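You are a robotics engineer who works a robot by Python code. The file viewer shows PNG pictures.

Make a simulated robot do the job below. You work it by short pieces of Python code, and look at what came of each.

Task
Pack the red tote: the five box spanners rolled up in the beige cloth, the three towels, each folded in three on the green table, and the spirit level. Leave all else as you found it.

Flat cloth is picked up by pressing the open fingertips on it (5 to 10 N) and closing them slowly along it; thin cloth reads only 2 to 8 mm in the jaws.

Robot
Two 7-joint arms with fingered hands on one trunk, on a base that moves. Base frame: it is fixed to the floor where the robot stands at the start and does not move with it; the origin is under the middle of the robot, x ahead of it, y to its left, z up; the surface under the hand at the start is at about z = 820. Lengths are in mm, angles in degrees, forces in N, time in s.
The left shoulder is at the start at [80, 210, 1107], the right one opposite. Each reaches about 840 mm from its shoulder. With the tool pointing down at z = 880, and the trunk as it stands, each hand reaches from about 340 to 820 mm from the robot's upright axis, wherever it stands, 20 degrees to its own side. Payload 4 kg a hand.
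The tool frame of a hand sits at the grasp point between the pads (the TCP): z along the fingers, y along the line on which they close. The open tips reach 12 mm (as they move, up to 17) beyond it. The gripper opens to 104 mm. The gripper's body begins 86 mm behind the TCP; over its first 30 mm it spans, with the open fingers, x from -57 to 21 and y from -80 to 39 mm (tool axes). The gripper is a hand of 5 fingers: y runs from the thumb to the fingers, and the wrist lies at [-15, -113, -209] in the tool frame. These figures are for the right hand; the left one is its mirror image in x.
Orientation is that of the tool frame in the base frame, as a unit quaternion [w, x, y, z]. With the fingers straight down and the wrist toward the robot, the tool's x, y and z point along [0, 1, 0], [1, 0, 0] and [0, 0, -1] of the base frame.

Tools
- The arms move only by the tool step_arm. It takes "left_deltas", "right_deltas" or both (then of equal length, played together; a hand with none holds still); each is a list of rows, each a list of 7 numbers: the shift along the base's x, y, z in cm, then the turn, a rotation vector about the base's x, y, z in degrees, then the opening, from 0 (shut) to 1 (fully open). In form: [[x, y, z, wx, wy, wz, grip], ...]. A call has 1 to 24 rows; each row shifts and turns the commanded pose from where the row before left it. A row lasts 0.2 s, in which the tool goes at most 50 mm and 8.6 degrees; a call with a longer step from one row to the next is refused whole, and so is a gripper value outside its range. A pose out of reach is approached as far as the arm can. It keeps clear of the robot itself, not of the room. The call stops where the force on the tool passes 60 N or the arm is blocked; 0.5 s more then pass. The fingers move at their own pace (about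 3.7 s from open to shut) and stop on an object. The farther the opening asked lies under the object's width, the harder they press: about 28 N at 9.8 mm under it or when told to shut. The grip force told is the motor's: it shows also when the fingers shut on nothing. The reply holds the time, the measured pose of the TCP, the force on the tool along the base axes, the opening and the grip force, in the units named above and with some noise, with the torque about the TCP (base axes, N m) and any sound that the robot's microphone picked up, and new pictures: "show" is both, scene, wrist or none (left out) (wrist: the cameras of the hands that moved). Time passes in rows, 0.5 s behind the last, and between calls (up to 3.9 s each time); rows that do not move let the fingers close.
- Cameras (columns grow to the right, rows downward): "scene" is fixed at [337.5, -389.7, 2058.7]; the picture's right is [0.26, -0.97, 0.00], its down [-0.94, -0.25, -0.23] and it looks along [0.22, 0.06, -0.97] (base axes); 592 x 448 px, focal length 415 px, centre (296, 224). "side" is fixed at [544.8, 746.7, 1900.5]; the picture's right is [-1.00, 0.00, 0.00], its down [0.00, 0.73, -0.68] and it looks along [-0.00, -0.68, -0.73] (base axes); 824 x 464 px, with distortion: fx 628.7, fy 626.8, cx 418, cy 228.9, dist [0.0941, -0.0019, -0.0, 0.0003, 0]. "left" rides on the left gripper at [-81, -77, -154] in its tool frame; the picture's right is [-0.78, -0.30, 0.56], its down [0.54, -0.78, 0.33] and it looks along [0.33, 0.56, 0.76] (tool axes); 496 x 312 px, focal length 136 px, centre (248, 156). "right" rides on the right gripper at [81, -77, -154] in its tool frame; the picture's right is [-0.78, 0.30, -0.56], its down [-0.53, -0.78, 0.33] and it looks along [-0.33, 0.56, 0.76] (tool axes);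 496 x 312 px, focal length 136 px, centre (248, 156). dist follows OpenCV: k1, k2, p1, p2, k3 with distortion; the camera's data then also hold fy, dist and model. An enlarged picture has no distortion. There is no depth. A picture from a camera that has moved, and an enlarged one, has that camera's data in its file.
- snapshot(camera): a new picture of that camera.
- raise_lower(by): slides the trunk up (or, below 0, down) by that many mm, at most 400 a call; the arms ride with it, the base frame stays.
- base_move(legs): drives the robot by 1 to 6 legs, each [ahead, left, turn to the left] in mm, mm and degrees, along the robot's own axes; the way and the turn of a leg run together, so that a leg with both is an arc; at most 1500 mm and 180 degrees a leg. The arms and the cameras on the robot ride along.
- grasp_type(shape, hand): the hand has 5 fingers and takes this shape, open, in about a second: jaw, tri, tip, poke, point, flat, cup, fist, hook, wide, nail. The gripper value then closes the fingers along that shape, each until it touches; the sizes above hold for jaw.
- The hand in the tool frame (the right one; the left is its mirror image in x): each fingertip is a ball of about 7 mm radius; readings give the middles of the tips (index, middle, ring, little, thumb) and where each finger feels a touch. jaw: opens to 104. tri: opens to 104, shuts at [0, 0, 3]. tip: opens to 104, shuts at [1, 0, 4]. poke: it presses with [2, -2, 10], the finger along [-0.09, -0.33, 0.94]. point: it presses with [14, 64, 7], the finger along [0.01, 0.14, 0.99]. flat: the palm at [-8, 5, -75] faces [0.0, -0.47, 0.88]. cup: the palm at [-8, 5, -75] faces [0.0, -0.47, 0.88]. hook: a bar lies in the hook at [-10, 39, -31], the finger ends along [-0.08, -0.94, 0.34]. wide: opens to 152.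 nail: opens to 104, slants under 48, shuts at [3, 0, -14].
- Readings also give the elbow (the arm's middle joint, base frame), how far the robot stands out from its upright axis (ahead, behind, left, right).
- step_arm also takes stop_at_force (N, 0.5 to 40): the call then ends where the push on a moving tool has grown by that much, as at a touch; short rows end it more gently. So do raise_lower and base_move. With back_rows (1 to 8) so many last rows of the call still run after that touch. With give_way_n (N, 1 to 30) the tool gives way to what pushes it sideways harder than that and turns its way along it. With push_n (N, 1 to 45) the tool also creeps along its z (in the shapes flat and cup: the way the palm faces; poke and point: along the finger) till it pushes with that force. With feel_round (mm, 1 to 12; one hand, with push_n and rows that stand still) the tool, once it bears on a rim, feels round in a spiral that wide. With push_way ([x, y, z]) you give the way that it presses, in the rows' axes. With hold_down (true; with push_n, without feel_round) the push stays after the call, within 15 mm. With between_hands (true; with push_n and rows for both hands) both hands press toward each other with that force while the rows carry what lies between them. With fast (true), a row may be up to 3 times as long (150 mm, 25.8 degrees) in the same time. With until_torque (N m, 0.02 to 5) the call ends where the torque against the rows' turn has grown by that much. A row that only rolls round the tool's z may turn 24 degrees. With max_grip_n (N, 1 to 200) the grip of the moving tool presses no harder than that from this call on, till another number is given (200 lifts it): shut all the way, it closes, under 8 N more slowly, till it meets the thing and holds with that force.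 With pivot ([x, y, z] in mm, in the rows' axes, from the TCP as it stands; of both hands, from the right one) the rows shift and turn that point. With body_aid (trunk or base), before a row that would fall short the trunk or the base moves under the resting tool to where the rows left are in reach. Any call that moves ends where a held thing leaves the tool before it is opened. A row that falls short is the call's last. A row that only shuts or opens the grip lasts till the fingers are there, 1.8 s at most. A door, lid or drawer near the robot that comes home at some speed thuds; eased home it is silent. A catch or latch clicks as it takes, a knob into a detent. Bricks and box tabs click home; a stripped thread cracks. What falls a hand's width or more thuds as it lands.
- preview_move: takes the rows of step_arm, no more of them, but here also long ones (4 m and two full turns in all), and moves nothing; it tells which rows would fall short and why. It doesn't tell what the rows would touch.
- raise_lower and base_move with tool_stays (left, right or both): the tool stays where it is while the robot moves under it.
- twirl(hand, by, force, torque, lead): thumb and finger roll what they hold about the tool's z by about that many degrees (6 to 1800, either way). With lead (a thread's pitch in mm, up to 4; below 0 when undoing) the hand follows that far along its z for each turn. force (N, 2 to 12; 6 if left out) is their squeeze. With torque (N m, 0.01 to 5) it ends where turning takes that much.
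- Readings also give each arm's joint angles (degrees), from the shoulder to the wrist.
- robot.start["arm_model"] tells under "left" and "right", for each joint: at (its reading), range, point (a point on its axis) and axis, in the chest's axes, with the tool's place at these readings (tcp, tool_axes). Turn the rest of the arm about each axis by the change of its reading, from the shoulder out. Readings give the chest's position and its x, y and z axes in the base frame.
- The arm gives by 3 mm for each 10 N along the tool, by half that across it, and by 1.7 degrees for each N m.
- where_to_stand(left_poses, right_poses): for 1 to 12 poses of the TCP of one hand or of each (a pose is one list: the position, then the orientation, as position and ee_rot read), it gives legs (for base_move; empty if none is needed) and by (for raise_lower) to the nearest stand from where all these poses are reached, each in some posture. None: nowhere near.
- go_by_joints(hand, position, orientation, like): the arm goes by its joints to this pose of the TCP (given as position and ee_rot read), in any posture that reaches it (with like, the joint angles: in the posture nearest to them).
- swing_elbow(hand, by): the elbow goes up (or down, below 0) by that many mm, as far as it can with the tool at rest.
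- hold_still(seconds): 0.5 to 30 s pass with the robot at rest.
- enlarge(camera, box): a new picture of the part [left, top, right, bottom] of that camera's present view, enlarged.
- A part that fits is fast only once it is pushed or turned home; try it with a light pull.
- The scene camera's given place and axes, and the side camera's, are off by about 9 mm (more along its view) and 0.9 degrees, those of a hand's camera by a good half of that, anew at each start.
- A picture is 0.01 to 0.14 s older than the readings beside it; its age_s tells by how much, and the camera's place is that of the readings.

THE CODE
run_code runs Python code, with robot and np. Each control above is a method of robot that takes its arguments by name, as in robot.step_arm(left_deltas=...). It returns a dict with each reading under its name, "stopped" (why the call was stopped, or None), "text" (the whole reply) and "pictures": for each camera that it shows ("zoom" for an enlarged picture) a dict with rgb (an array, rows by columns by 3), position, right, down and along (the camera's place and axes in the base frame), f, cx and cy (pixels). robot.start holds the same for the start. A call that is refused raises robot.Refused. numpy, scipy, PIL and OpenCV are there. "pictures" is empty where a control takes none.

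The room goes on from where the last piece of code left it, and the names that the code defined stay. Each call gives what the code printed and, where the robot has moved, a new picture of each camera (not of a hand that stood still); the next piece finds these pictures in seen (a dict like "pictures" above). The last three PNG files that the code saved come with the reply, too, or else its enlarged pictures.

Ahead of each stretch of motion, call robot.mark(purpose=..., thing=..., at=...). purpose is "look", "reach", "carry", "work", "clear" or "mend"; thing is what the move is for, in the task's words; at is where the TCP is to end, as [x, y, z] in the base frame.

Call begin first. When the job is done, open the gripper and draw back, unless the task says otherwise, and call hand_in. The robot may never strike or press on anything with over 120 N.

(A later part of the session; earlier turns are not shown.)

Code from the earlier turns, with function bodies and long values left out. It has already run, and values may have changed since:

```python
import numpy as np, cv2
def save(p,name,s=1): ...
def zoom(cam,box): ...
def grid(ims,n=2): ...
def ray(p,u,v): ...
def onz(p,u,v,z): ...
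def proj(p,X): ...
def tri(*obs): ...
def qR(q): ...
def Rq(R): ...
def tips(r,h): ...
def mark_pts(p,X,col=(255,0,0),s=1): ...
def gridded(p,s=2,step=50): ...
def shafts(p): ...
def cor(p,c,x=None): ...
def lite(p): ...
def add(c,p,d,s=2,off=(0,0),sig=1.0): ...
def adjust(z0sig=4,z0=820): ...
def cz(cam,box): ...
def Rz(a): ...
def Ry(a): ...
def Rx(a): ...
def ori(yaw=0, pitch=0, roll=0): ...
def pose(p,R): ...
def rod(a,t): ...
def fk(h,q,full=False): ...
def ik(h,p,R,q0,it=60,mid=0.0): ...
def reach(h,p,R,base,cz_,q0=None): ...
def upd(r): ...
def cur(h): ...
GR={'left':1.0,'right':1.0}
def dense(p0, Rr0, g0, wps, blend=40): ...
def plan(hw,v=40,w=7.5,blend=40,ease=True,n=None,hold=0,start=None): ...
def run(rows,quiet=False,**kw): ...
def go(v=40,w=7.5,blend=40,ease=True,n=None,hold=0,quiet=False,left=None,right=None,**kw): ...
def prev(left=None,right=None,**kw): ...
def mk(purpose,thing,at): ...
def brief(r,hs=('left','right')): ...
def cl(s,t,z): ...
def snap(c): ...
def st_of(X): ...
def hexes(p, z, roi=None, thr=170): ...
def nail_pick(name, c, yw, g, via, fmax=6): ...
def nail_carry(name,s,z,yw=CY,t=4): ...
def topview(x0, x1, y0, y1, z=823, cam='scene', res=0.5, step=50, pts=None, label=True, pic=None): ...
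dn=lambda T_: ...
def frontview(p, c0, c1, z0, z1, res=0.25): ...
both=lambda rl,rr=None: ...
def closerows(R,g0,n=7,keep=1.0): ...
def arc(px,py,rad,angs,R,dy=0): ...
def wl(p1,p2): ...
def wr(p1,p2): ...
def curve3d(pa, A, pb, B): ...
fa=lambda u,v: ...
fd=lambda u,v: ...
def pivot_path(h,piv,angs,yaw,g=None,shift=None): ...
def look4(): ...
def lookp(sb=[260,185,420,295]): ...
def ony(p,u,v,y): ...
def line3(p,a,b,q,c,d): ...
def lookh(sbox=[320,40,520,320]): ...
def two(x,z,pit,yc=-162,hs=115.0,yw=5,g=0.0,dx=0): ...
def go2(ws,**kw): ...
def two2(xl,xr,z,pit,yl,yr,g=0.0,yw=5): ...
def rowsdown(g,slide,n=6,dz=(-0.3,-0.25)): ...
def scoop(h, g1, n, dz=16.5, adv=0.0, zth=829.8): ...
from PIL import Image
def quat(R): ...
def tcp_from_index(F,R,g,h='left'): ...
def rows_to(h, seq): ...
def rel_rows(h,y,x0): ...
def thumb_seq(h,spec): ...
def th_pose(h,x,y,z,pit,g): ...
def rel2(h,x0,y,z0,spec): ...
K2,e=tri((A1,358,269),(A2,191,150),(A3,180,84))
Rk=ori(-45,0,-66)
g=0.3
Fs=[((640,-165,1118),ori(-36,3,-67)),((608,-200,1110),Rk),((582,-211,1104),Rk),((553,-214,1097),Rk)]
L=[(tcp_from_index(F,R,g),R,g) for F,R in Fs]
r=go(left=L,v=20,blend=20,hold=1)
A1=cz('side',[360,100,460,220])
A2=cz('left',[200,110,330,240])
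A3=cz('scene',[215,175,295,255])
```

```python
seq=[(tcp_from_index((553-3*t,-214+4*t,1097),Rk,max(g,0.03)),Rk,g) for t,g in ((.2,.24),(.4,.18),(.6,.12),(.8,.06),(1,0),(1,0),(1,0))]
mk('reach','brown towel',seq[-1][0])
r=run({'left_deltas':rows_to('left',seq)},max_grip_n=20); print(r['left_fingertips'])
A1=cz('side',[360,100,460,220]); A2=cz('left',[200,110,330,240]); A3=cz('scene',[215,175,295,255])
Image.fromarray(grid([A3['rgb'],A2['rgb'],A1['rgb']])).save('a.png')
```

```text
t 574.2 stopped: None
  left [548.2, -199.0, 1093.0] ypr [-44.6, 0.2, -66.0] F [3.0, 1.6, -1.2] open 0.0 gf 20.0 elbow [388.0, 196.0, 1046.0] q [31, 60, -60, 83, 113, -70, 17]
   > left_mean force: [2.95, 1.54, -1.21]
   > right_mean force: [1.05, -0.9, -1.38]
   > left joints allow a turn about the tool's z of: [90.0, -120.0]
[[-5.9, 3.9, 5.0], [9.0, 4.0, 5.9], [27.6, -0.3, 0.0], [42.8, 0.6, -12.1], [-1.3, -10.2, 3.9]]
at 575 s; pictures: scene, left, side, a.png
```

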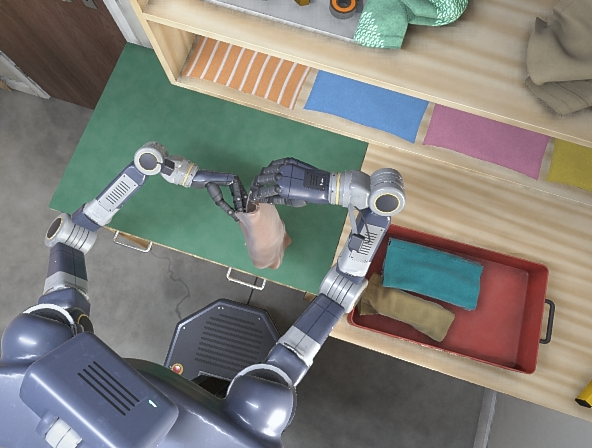

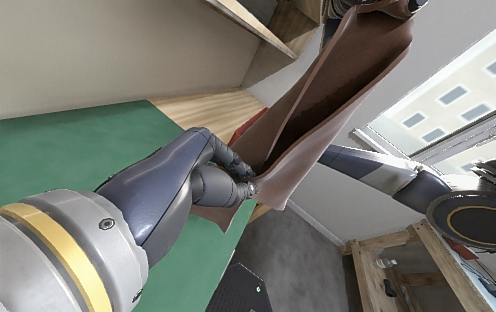

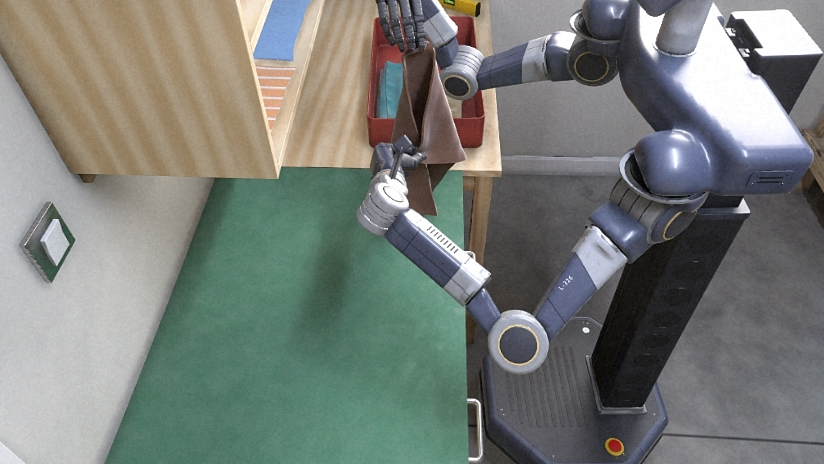

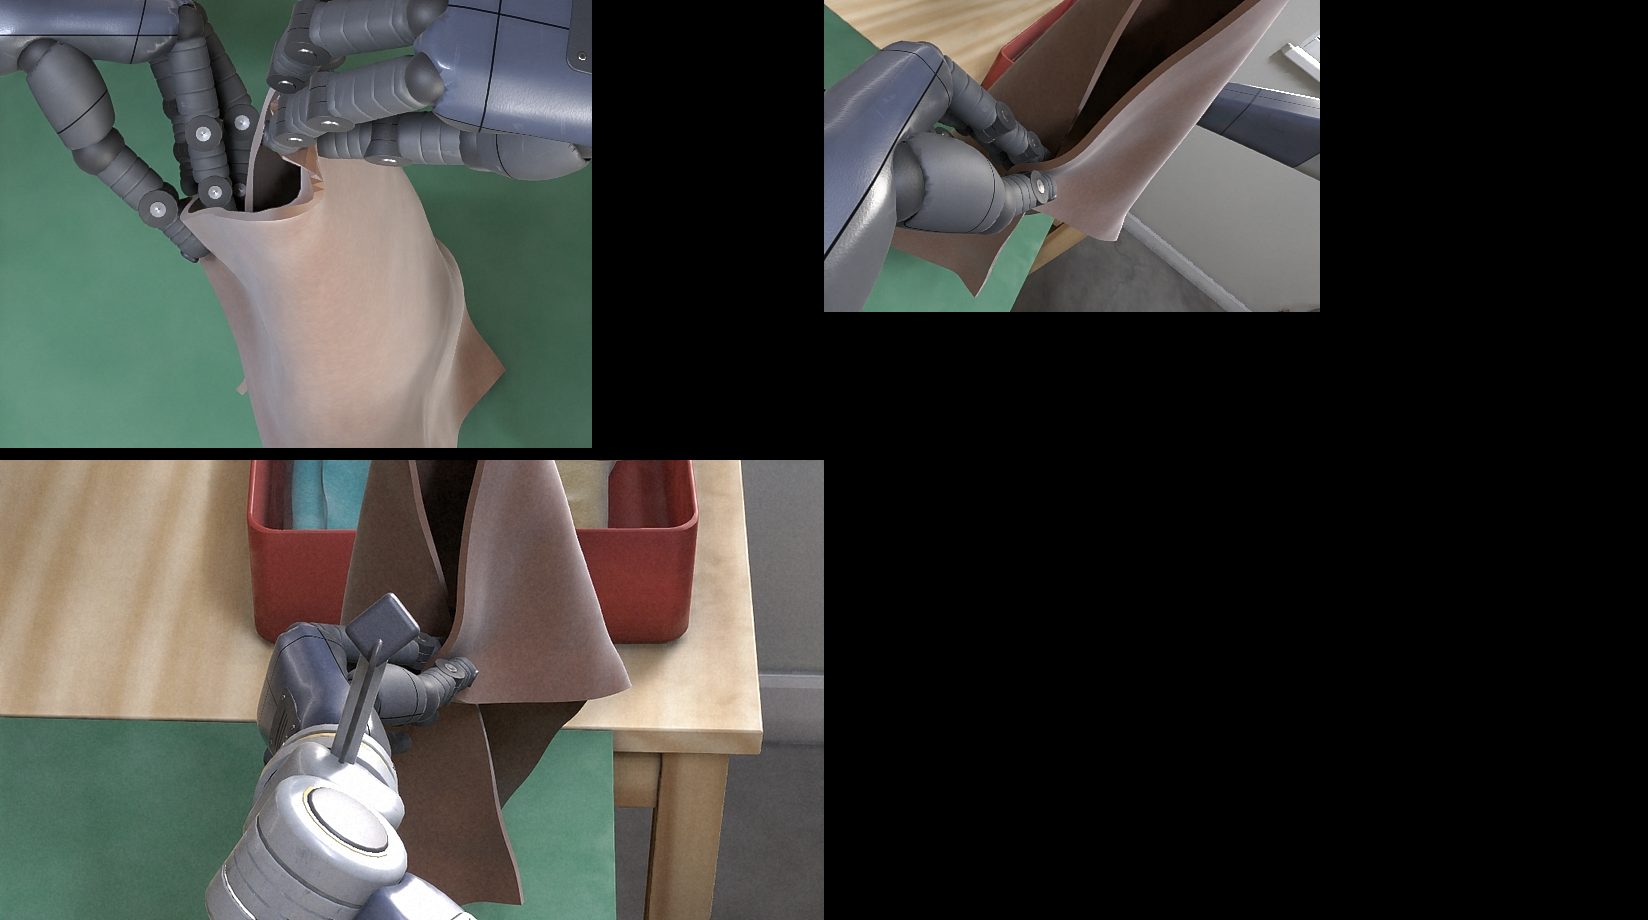

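```python
L=[(np.array([525,-130,1120.]),ori(-32,8,-46),0),(np.array([512,-72,1178.]),ori(-16,20,-20),0),(np.array([508,-52,1240.]),ori(-5,30,0),0)]
Rw=[(np.array([535,-272,1275.]),ori(62,42,8),0),(np.array([518,-278,1255.]),ori(30,35,4),0),(np.array([508,-282,1240.]),ori(5,30,0),0)]
prev(left=L,right=Rw,v=25,blend=50,w=7)
mk('work','brown towel',(508,-52,1240))
r=go(left=L,right=Rw,v=25,blend=50,w=7,hold=1)
lookh([340,30,520,320])
```

```text
15 rows: every row is in reach
left fingertips at the last pose, as now bent (base frame): [[513.0, -59.0, 1237.0], [515.0, -44.0, 1237.0], [510.0, -24.0, 1240.0], [506.0, -9.0, 1251.0], [501.0, -53.0, 1231.0]]
right fingertips at the last pose, as now bent (base frame): [[520.0, -273.0, 1242.0], [518.0, -292.0, 1241.0], [513.0, -309.0, 1242.0], [509.0, -324.0, 1252.0], [505.0, -280.0, 1237.0]]
t 579.2 stopped: None
  left [507.5, -52.5, 1240.7] ypr [-4.9, 29.9, -0.2] F [-2.3, -3.2, 0.0] open 0.0 gf 19.5 elbow [398.0, 247.0, 1263.0] q [39, 104, -42, 131, 63, -109, 73]
  right [507.3, -281.5, 1241.1] ypr [5.1, 30.4, 0.3] F [0.6, 3.5, -1.8] open 2.6 gf 20.6 elbow [402.0, -578.0, 1256.0] q [42, 103, -39, 132, 64, -110, 72]
   > left joints allow a turn about the tool's z of: [140.0, 0.0]
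   > right joints allow a turn about the tool's z of: [0.0, -140.0]
at 581 s; pictures: scene, right, left, side, b.png
```

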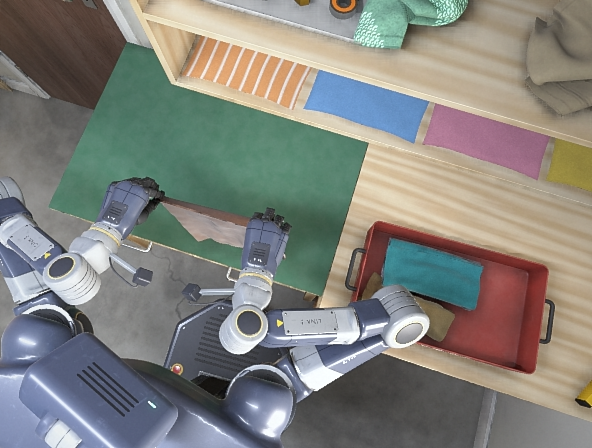

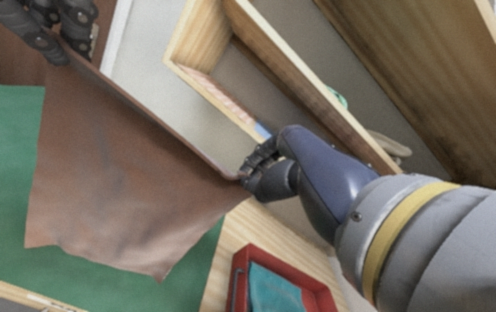

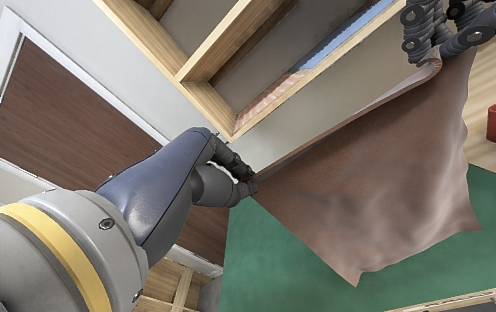

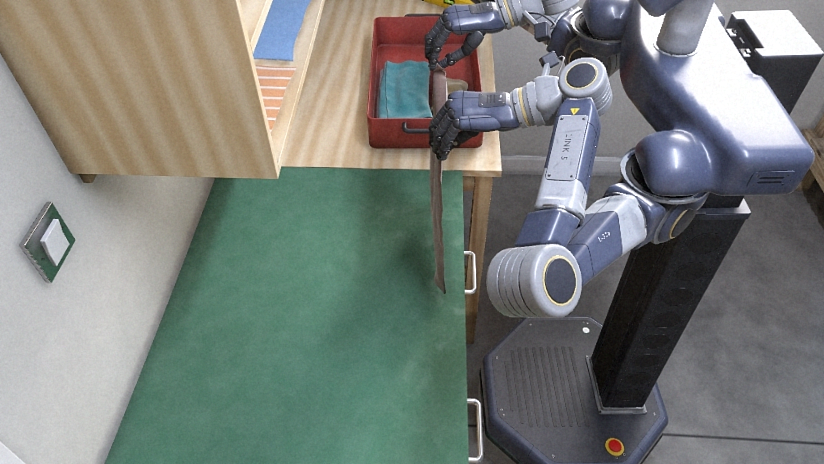

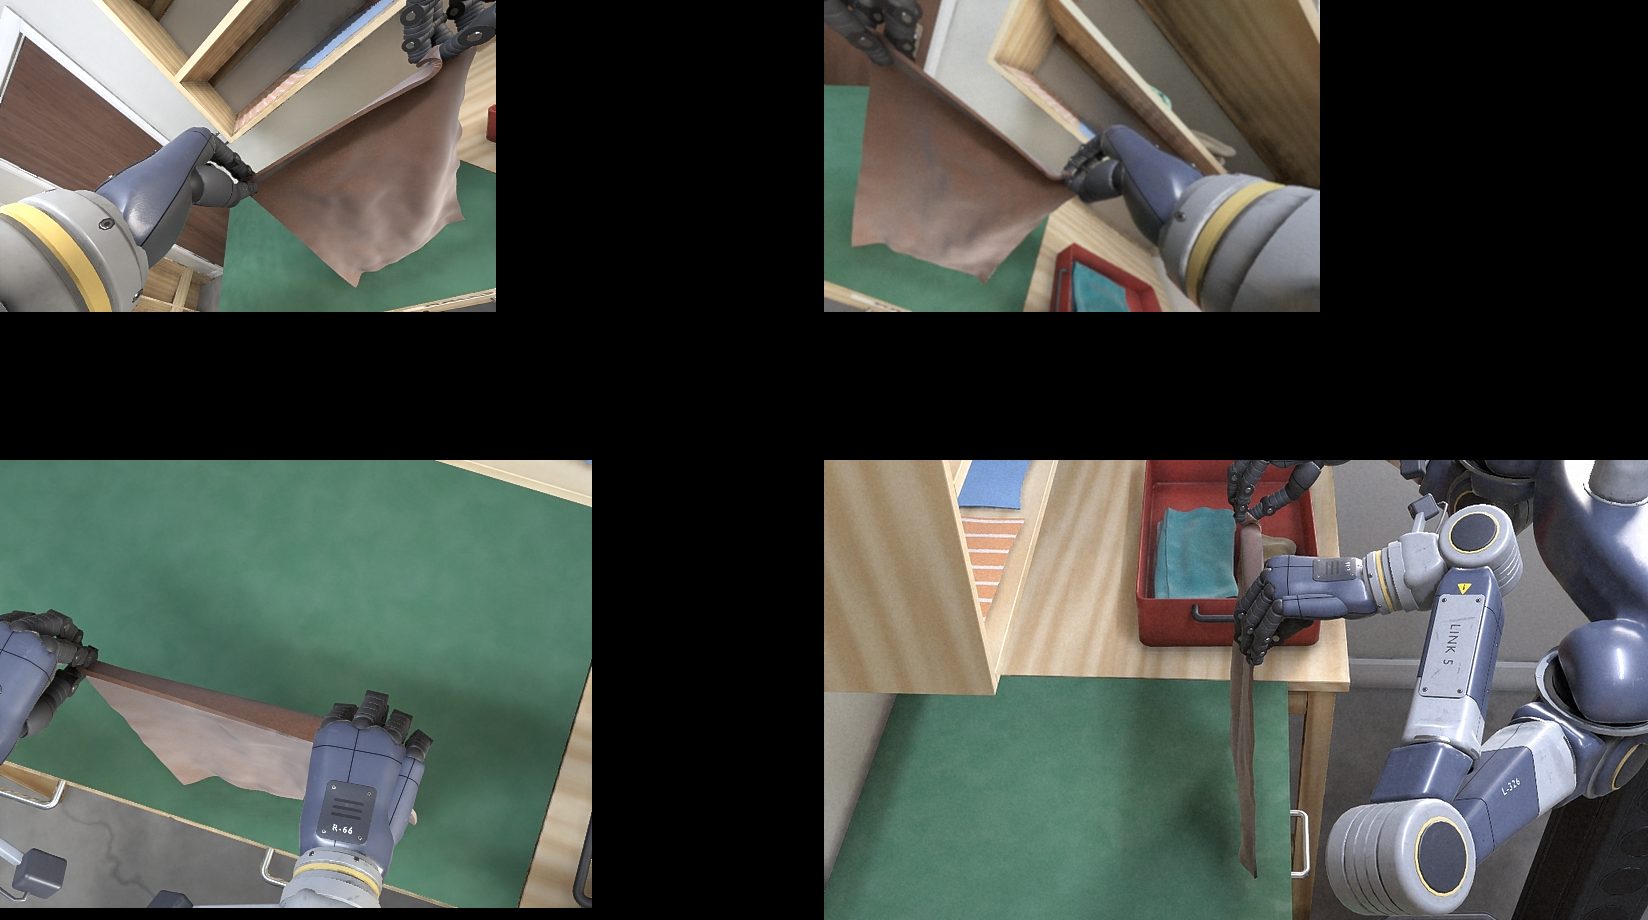

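```python
D=snap('side');HR=snap('right');HL=snap('left');S=snap('scene')
Image.fromarray(grid([gridded(HR,2),gridded(HL,2)],1)).save('a.png')
A3=cz('left',[380,20,490,100]); A1=cz('side',[415,45,470,100]); A2=cz('right',[200,150,280,210])
Image.fromarray(grid([A3['rgb'],A2['rgb'],A1['rgb']])).save('c.png')
print(tri((HR,25,246),(HL,357,287),(D,445,293)),tri((HR,161,283),(HL,482,230)))
```

```text
(array([492.1, -54.5, 836.8]), [3.5, 3.2, 1.5]) (array([ 510.4, -323.8,  841.6]), [2.1, 2.1])
at 582 s; pictures: a.png, c.png
```

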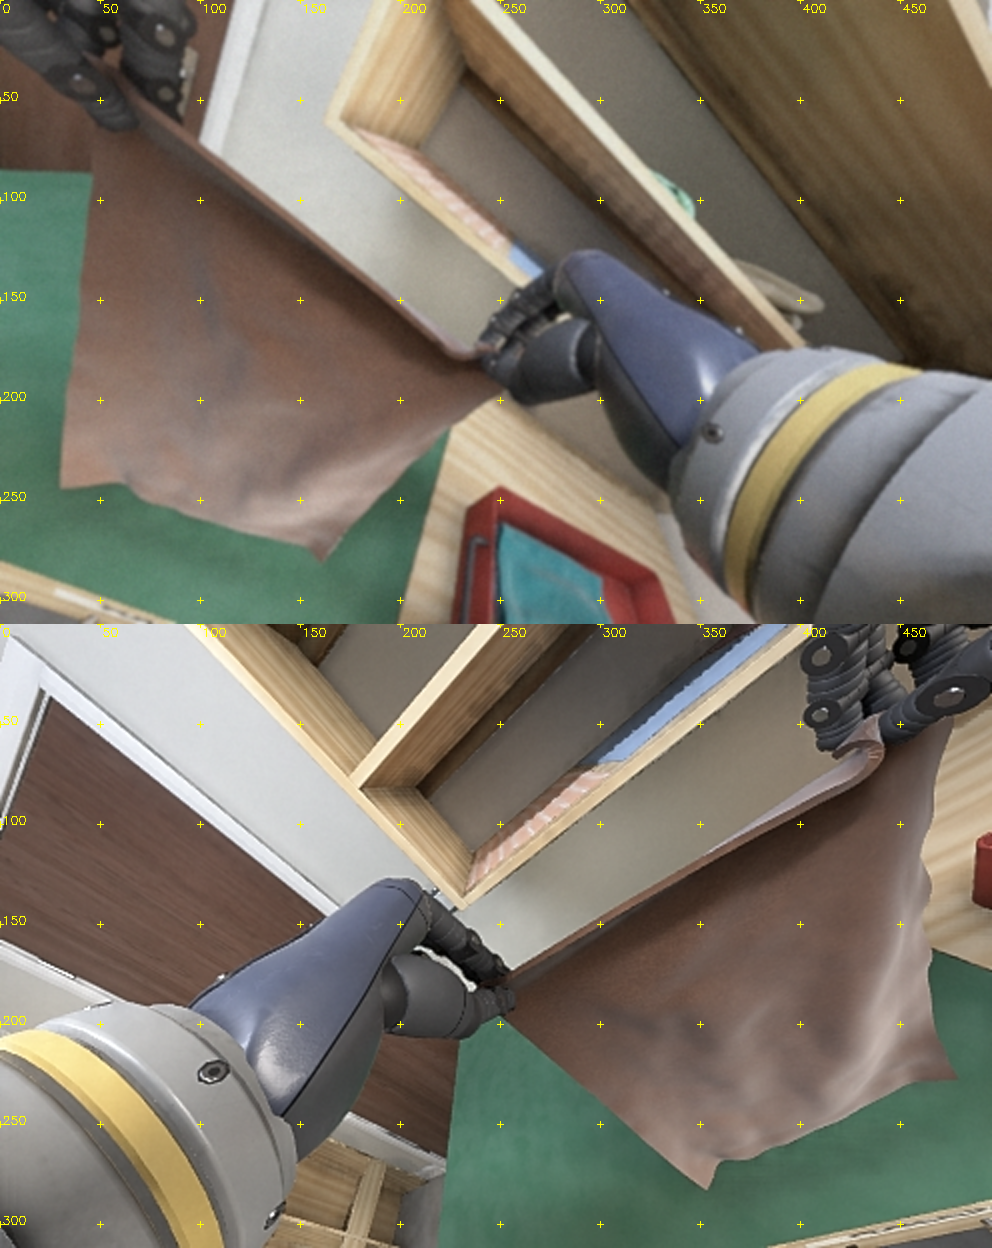

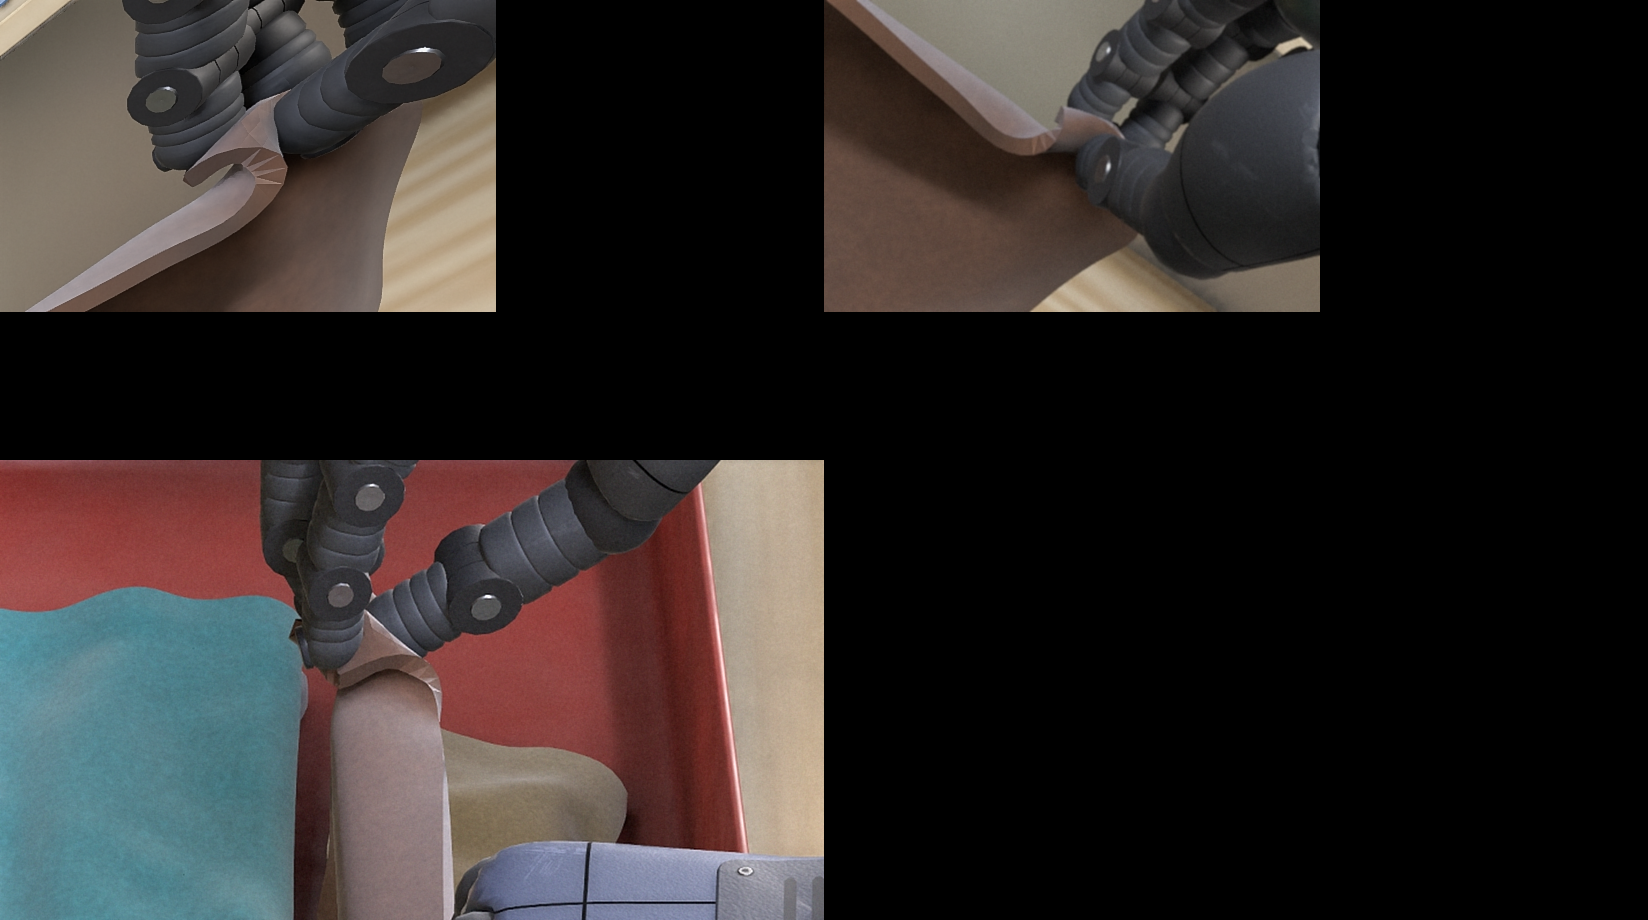

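```python
yl,yr=-52,-276
ws=[two2(555,555,1227,30,yl,yr),two2(610,610,1198,30,yl,yr),two2(700,700,1118,30,yl,yr),two2(795,795,1018,29,yl,yr),two2(882,882,915,28,yl,yr)]
mk('carry','brown towel',(882,yr,915))
r=go2(ws,v=30,blend=30)
Image.fromarray(topview(470,940,-350,20,res=0.6)).save('a.png'); lookh([220,170,470,330])
```

```text
t 586.7 stopped: None
  left [882.2, -51.8, 914.1] ypr [-5.1, 27.9, 0.2] F [-0.5, -0.4, 0.0] open 0.0 gf 19.1 elbow [441.0, 153.0, 1095.0] q [17, 69, -86, 50, 14, -30, 65]
  right [881.7, -275.9, 913.7] ypr [5.2, 27.7, -0.1] F [-0.2, 1.0, -0.8] open 2.6 gf 19.9 elbow [442.0, -485.0, 1087.0] q [20, 68, -84, 52, 14, -31, 63]
   > left joints allow a turn about the tool's z of: [20.0, -70.0]
   > right joints allow a turn about the tool's z of: [70.0, -20.0]
at 587 s; pictures: scene, right, left, side, a.png, b.png
```

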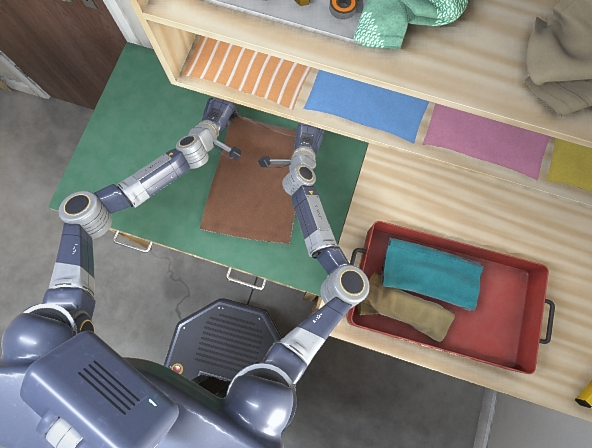

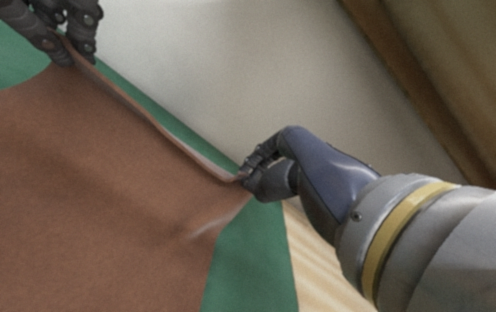

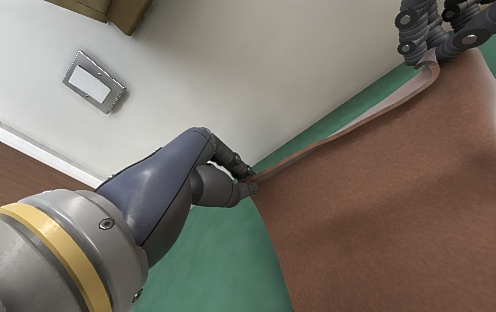

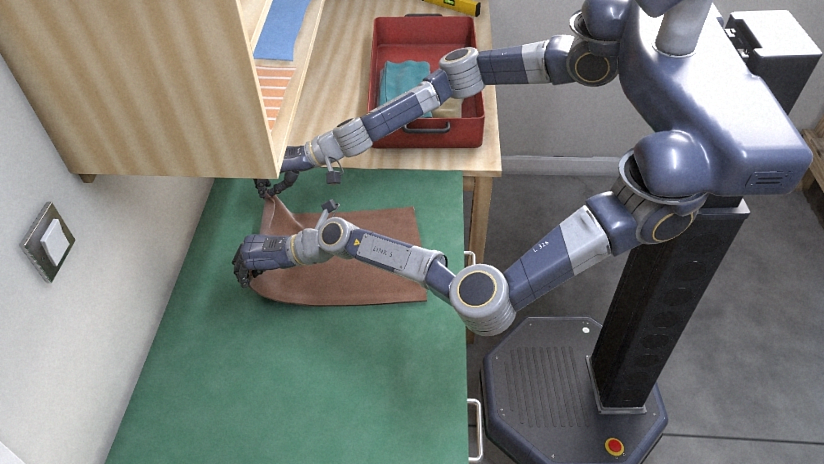

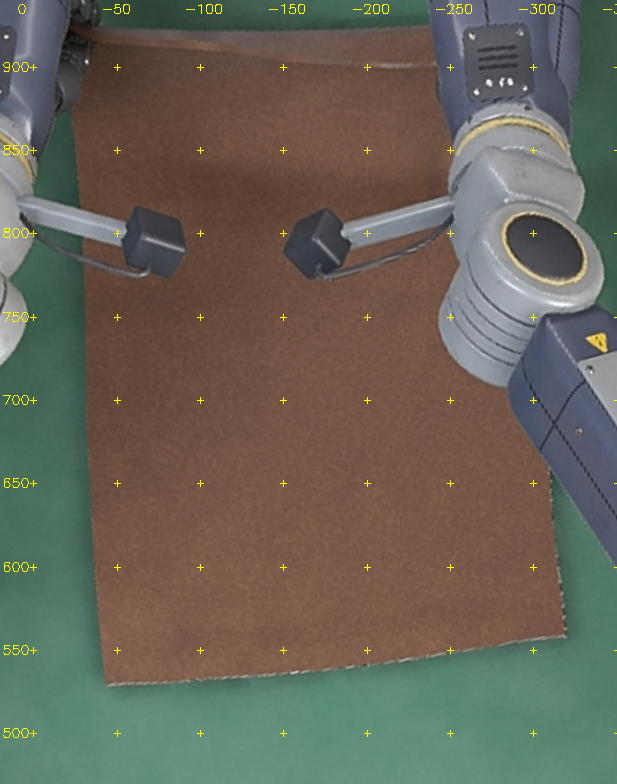

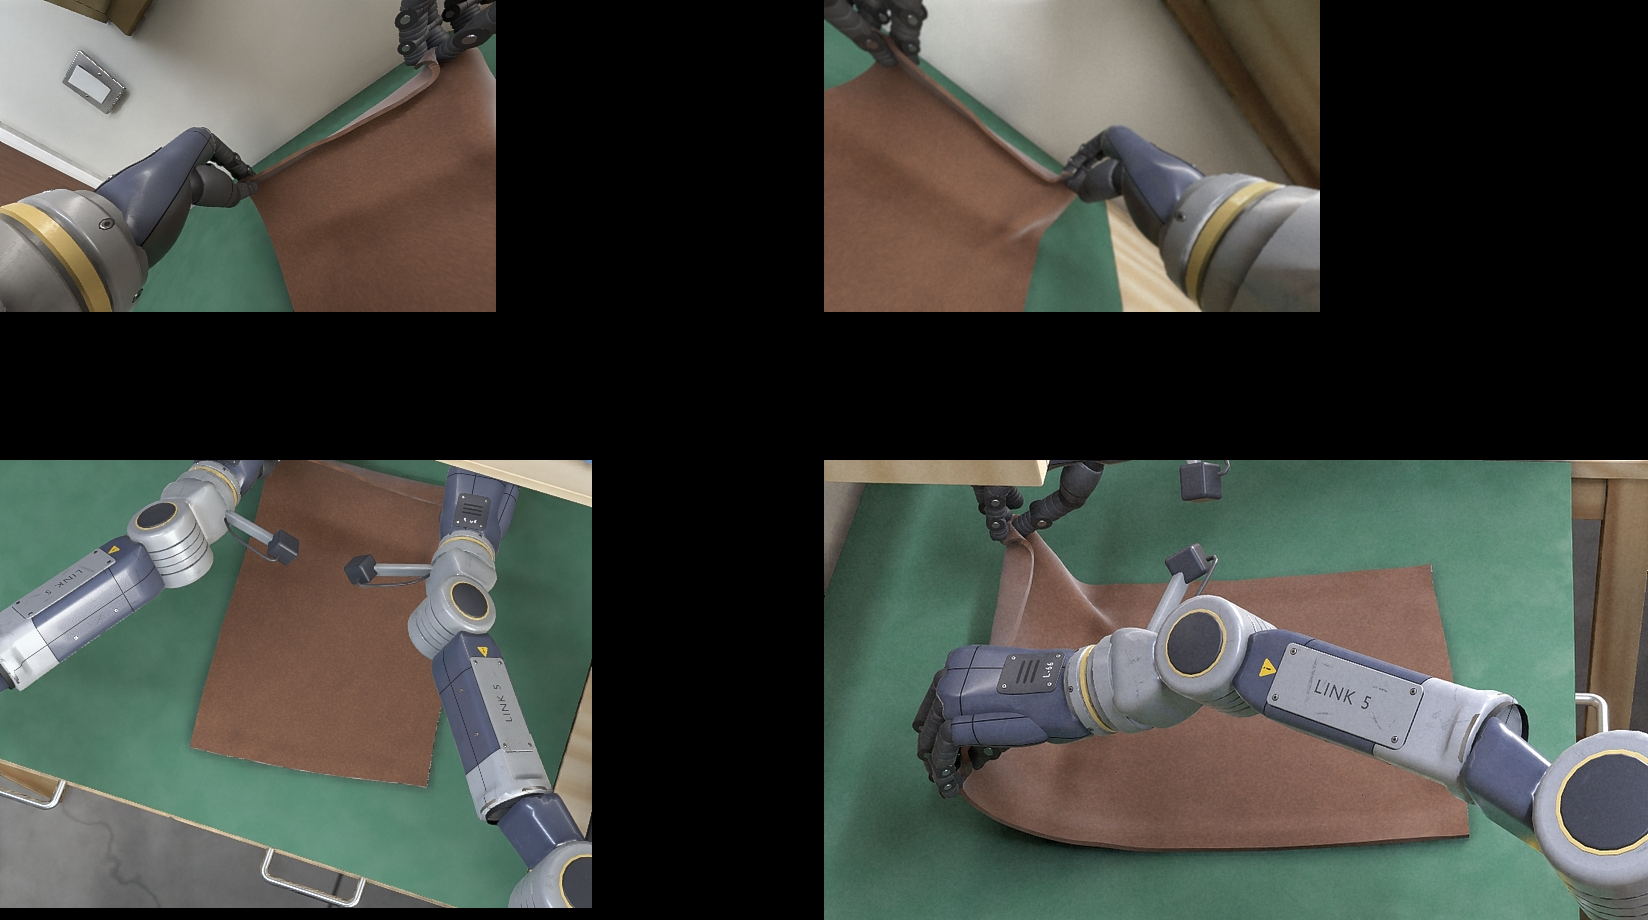

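```python
def lr(xl,yl,xr,yr,z,pit,g=0.0,ya=4.5,rr=0,rl=0,zr=None):
    return (np.array([xl,yl,z],float),ori(-5+ya,pit,rl),g),(np.array([xr,yr,z if zr is None else zr],float),ori(5+ya,pit,rr),g)
ws=[lr(822,-47,842,-270,925,30,ya=2,rr=10),lr(758,-48,787,-272,905,34,ya=4,rr=20),lr(712,-51,743,-274,869,37,rr=25),lr(695,-52,727,-275,847,38,rr=25,zr=850)]
go2(ws,pv=True,v=24,blend=30)
mk('work','brown towel',(727,-275,850))
r=go2(ws,v=24,blend=30)
Image.fromarray(topview(500,900,-350,20,res=0.5)).save('a.png'); lookh([280,170,470,330])
```

```text
7 rows: every row is in reach
left fingertips at the last pose, as now bent (base frame): [[702.0, -58.0, 846.0], [703.0, -43.0, 845.0], [695.0, -24.0, 847.0], [689.0, -9.0, 857.0], [690.0, -53.0, 838.0]]
right fingertips at the last pose, as now bent (base frame): [[736.0, -265.0, 855.0], [742.0, -281.0, 849.0], [741.0, -299.0, 842.0], [742.0, -316.0, 848.0], [725.0, -276.0, 846.0]]
t 589.4 stopped: None
  left [694.7, -52.2, 847.3] ypr [-0.6, 38.2, 0.2] F [-1.0, 0.2, 0.5] open 0.0 gf 20.2 elbow [290.0, 201.0, 970.0] q [48, 38, -102, 89, -40, -49, 88]
  right [727.2, -275.1, 850.7] ypr [9.3, 37.8, 24.7] F [0.5, -0.4, -1.0] open 2.6 gf 20.0 elbow [287.0, -556.0, 987.0] q [57, 43, -95, 75, 9, 3, 55]
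   > left joints allow a turn about the tool's z of: [330.0, -270.0]
   > right joints allow a turn about the tool's z of: [200.0, -290.0]
at 589 s; pictures: scene, right, left, side, a.png, b.png
```

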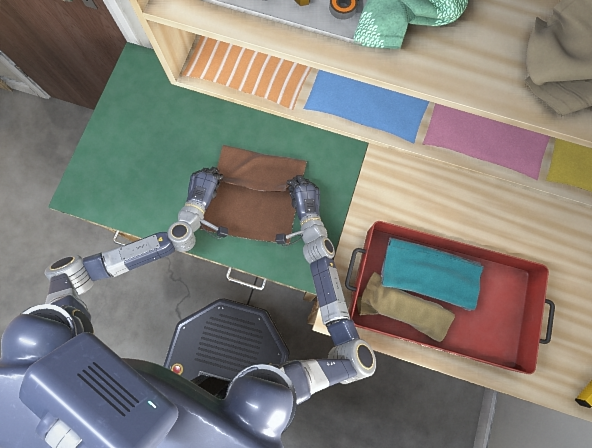

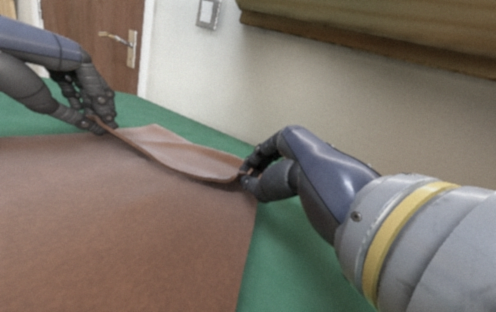

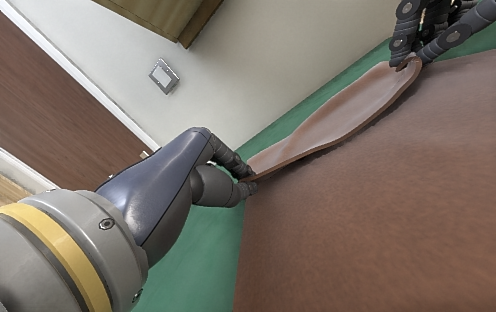

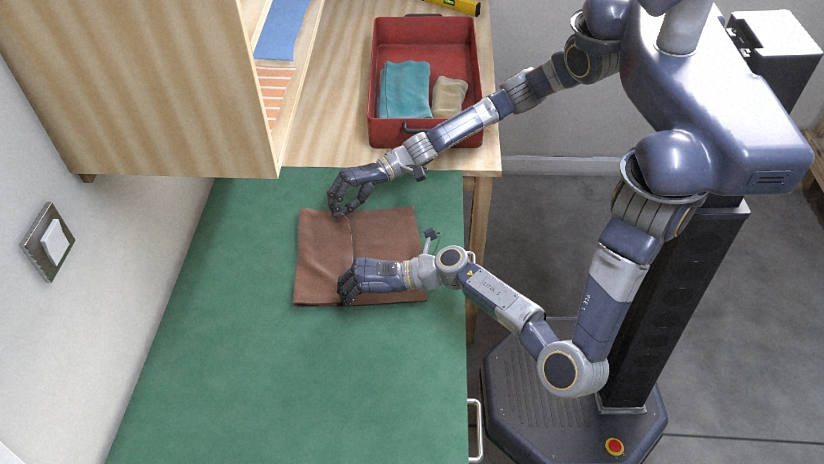

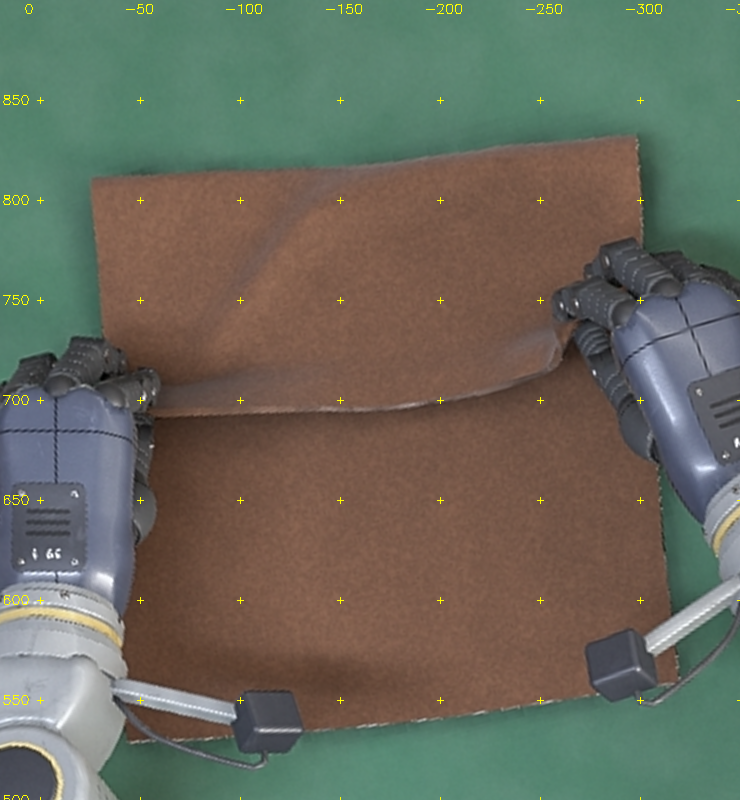

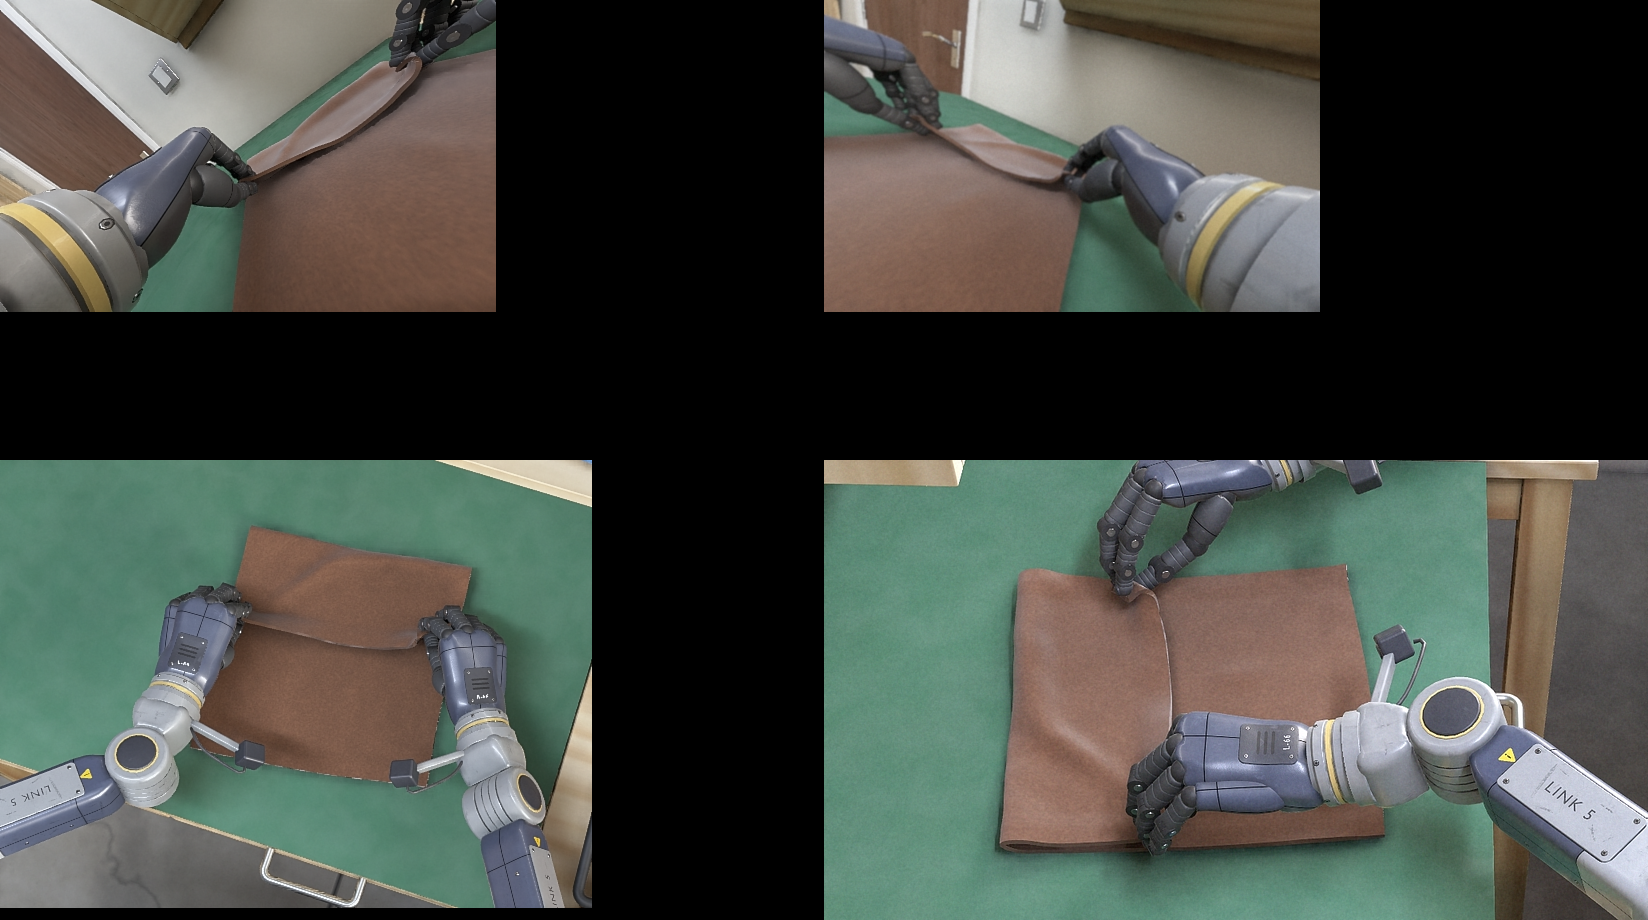

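```python
spec=((1,2,38,.06),(3,5,38,.12),(5,9,38,.18),(8,14,37,.24),(14,21,35,.30),(26,30,32,.35))
sl=[(np.array([695-dx,-52+min(dx,3),847+dz]),ori(-0.5,p,0),g) for dx,dz,p,g in spec]
sr=[(np.array([727-dx,-275-min(dx*1.0,8),850+dz]),ori(9.5,p,25-dz*0.25),g) for dx,dz,p,g in spec]
ra={'left_deltas':rows_to('left',sl),'right_deltas':rows_to('right',sr)}
GR['left']=GR['right']=0.35
ws=[lr(607,-63,637,-285,890,18,0.42,rr=8),lr(554,-73,578,-286,868,6,0.45),lr(550.5,-73,573.5,-286,846,3.5,0.45)]
rb=plan({'left':[w[0] for w in ws],'right':[w[1] for w in ws]},v=28,blend=25,start={'left':sl[-1][:2],'right':sr[-1][:2]})
rows={k:ra[k]+rb[k] for k in ra}
print(robot.preview_move(**rows)['text'])
mk('reach','brown towel',(573.5,-286,846))
r=run(rows); print(tips(r,'left').round(),tips(r,'right').round())
Image.fromarray(topview(500,900,-350,20,res=0.5)).save('a.png'); lookp([280,170,470,330])
```

```text
every row is in reach
left fingertips at the last pose, as now bent (base frame): [[556.0, -79.0, 841.0], [556.0, -64.0, 840.0], [551.0, -44.0, 846.0], [551.0, -29.0, 858.0], [542.0, -73.0, 841.0]]
right fingertips at the last pose, as now bent (base frame): [[585.0, -277.0, 841.0], [586.0, -295.0, 842.0], [581.0, -313.0, 846.0], [585.0, -327.0, 858.0], [570.0, -287.0, 844.0]]
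t 592.5 stopped: None
  left [550.2, -72.5, 846.0] ypr [-0.3, 3.1, -0.2] F [1.1, -0.7, 1.4] open 46.1 gf 0.1 elbow [305.0, 213.0, 986.0] q [47, 43, -100, 112, 7, -81, 63]
  right [573.0, -285.6, 846.1] ypr [9.3, 3.4, 0.2] F [2.0, 1.4, -1.1] open 45.1 gf 0.0 elbow [314.0, -590.0, 1037.0] q [56, 55, -105, 111, 19, -66, 58]
   > left joints allow a turn about the tool's z of: [230.0, -50.0]
   > right joints allow a turn about the tool's z of: [120.0, -40.0]
[[581. -78. 844.]
 [580. -61. 843.]
 [580. -45. 848.]
 [582. -29. 859.]
 [519. -72. 842.]] [[ 602. -275.  845.]
 [ 606. -291.  844.]
 [ 608. -307.  847.]
 [ 610. -322.  860.]
 [ 543. -291.  841.]]
at 592 s; pictures: scene, right, left, side, a.png, c.png
```

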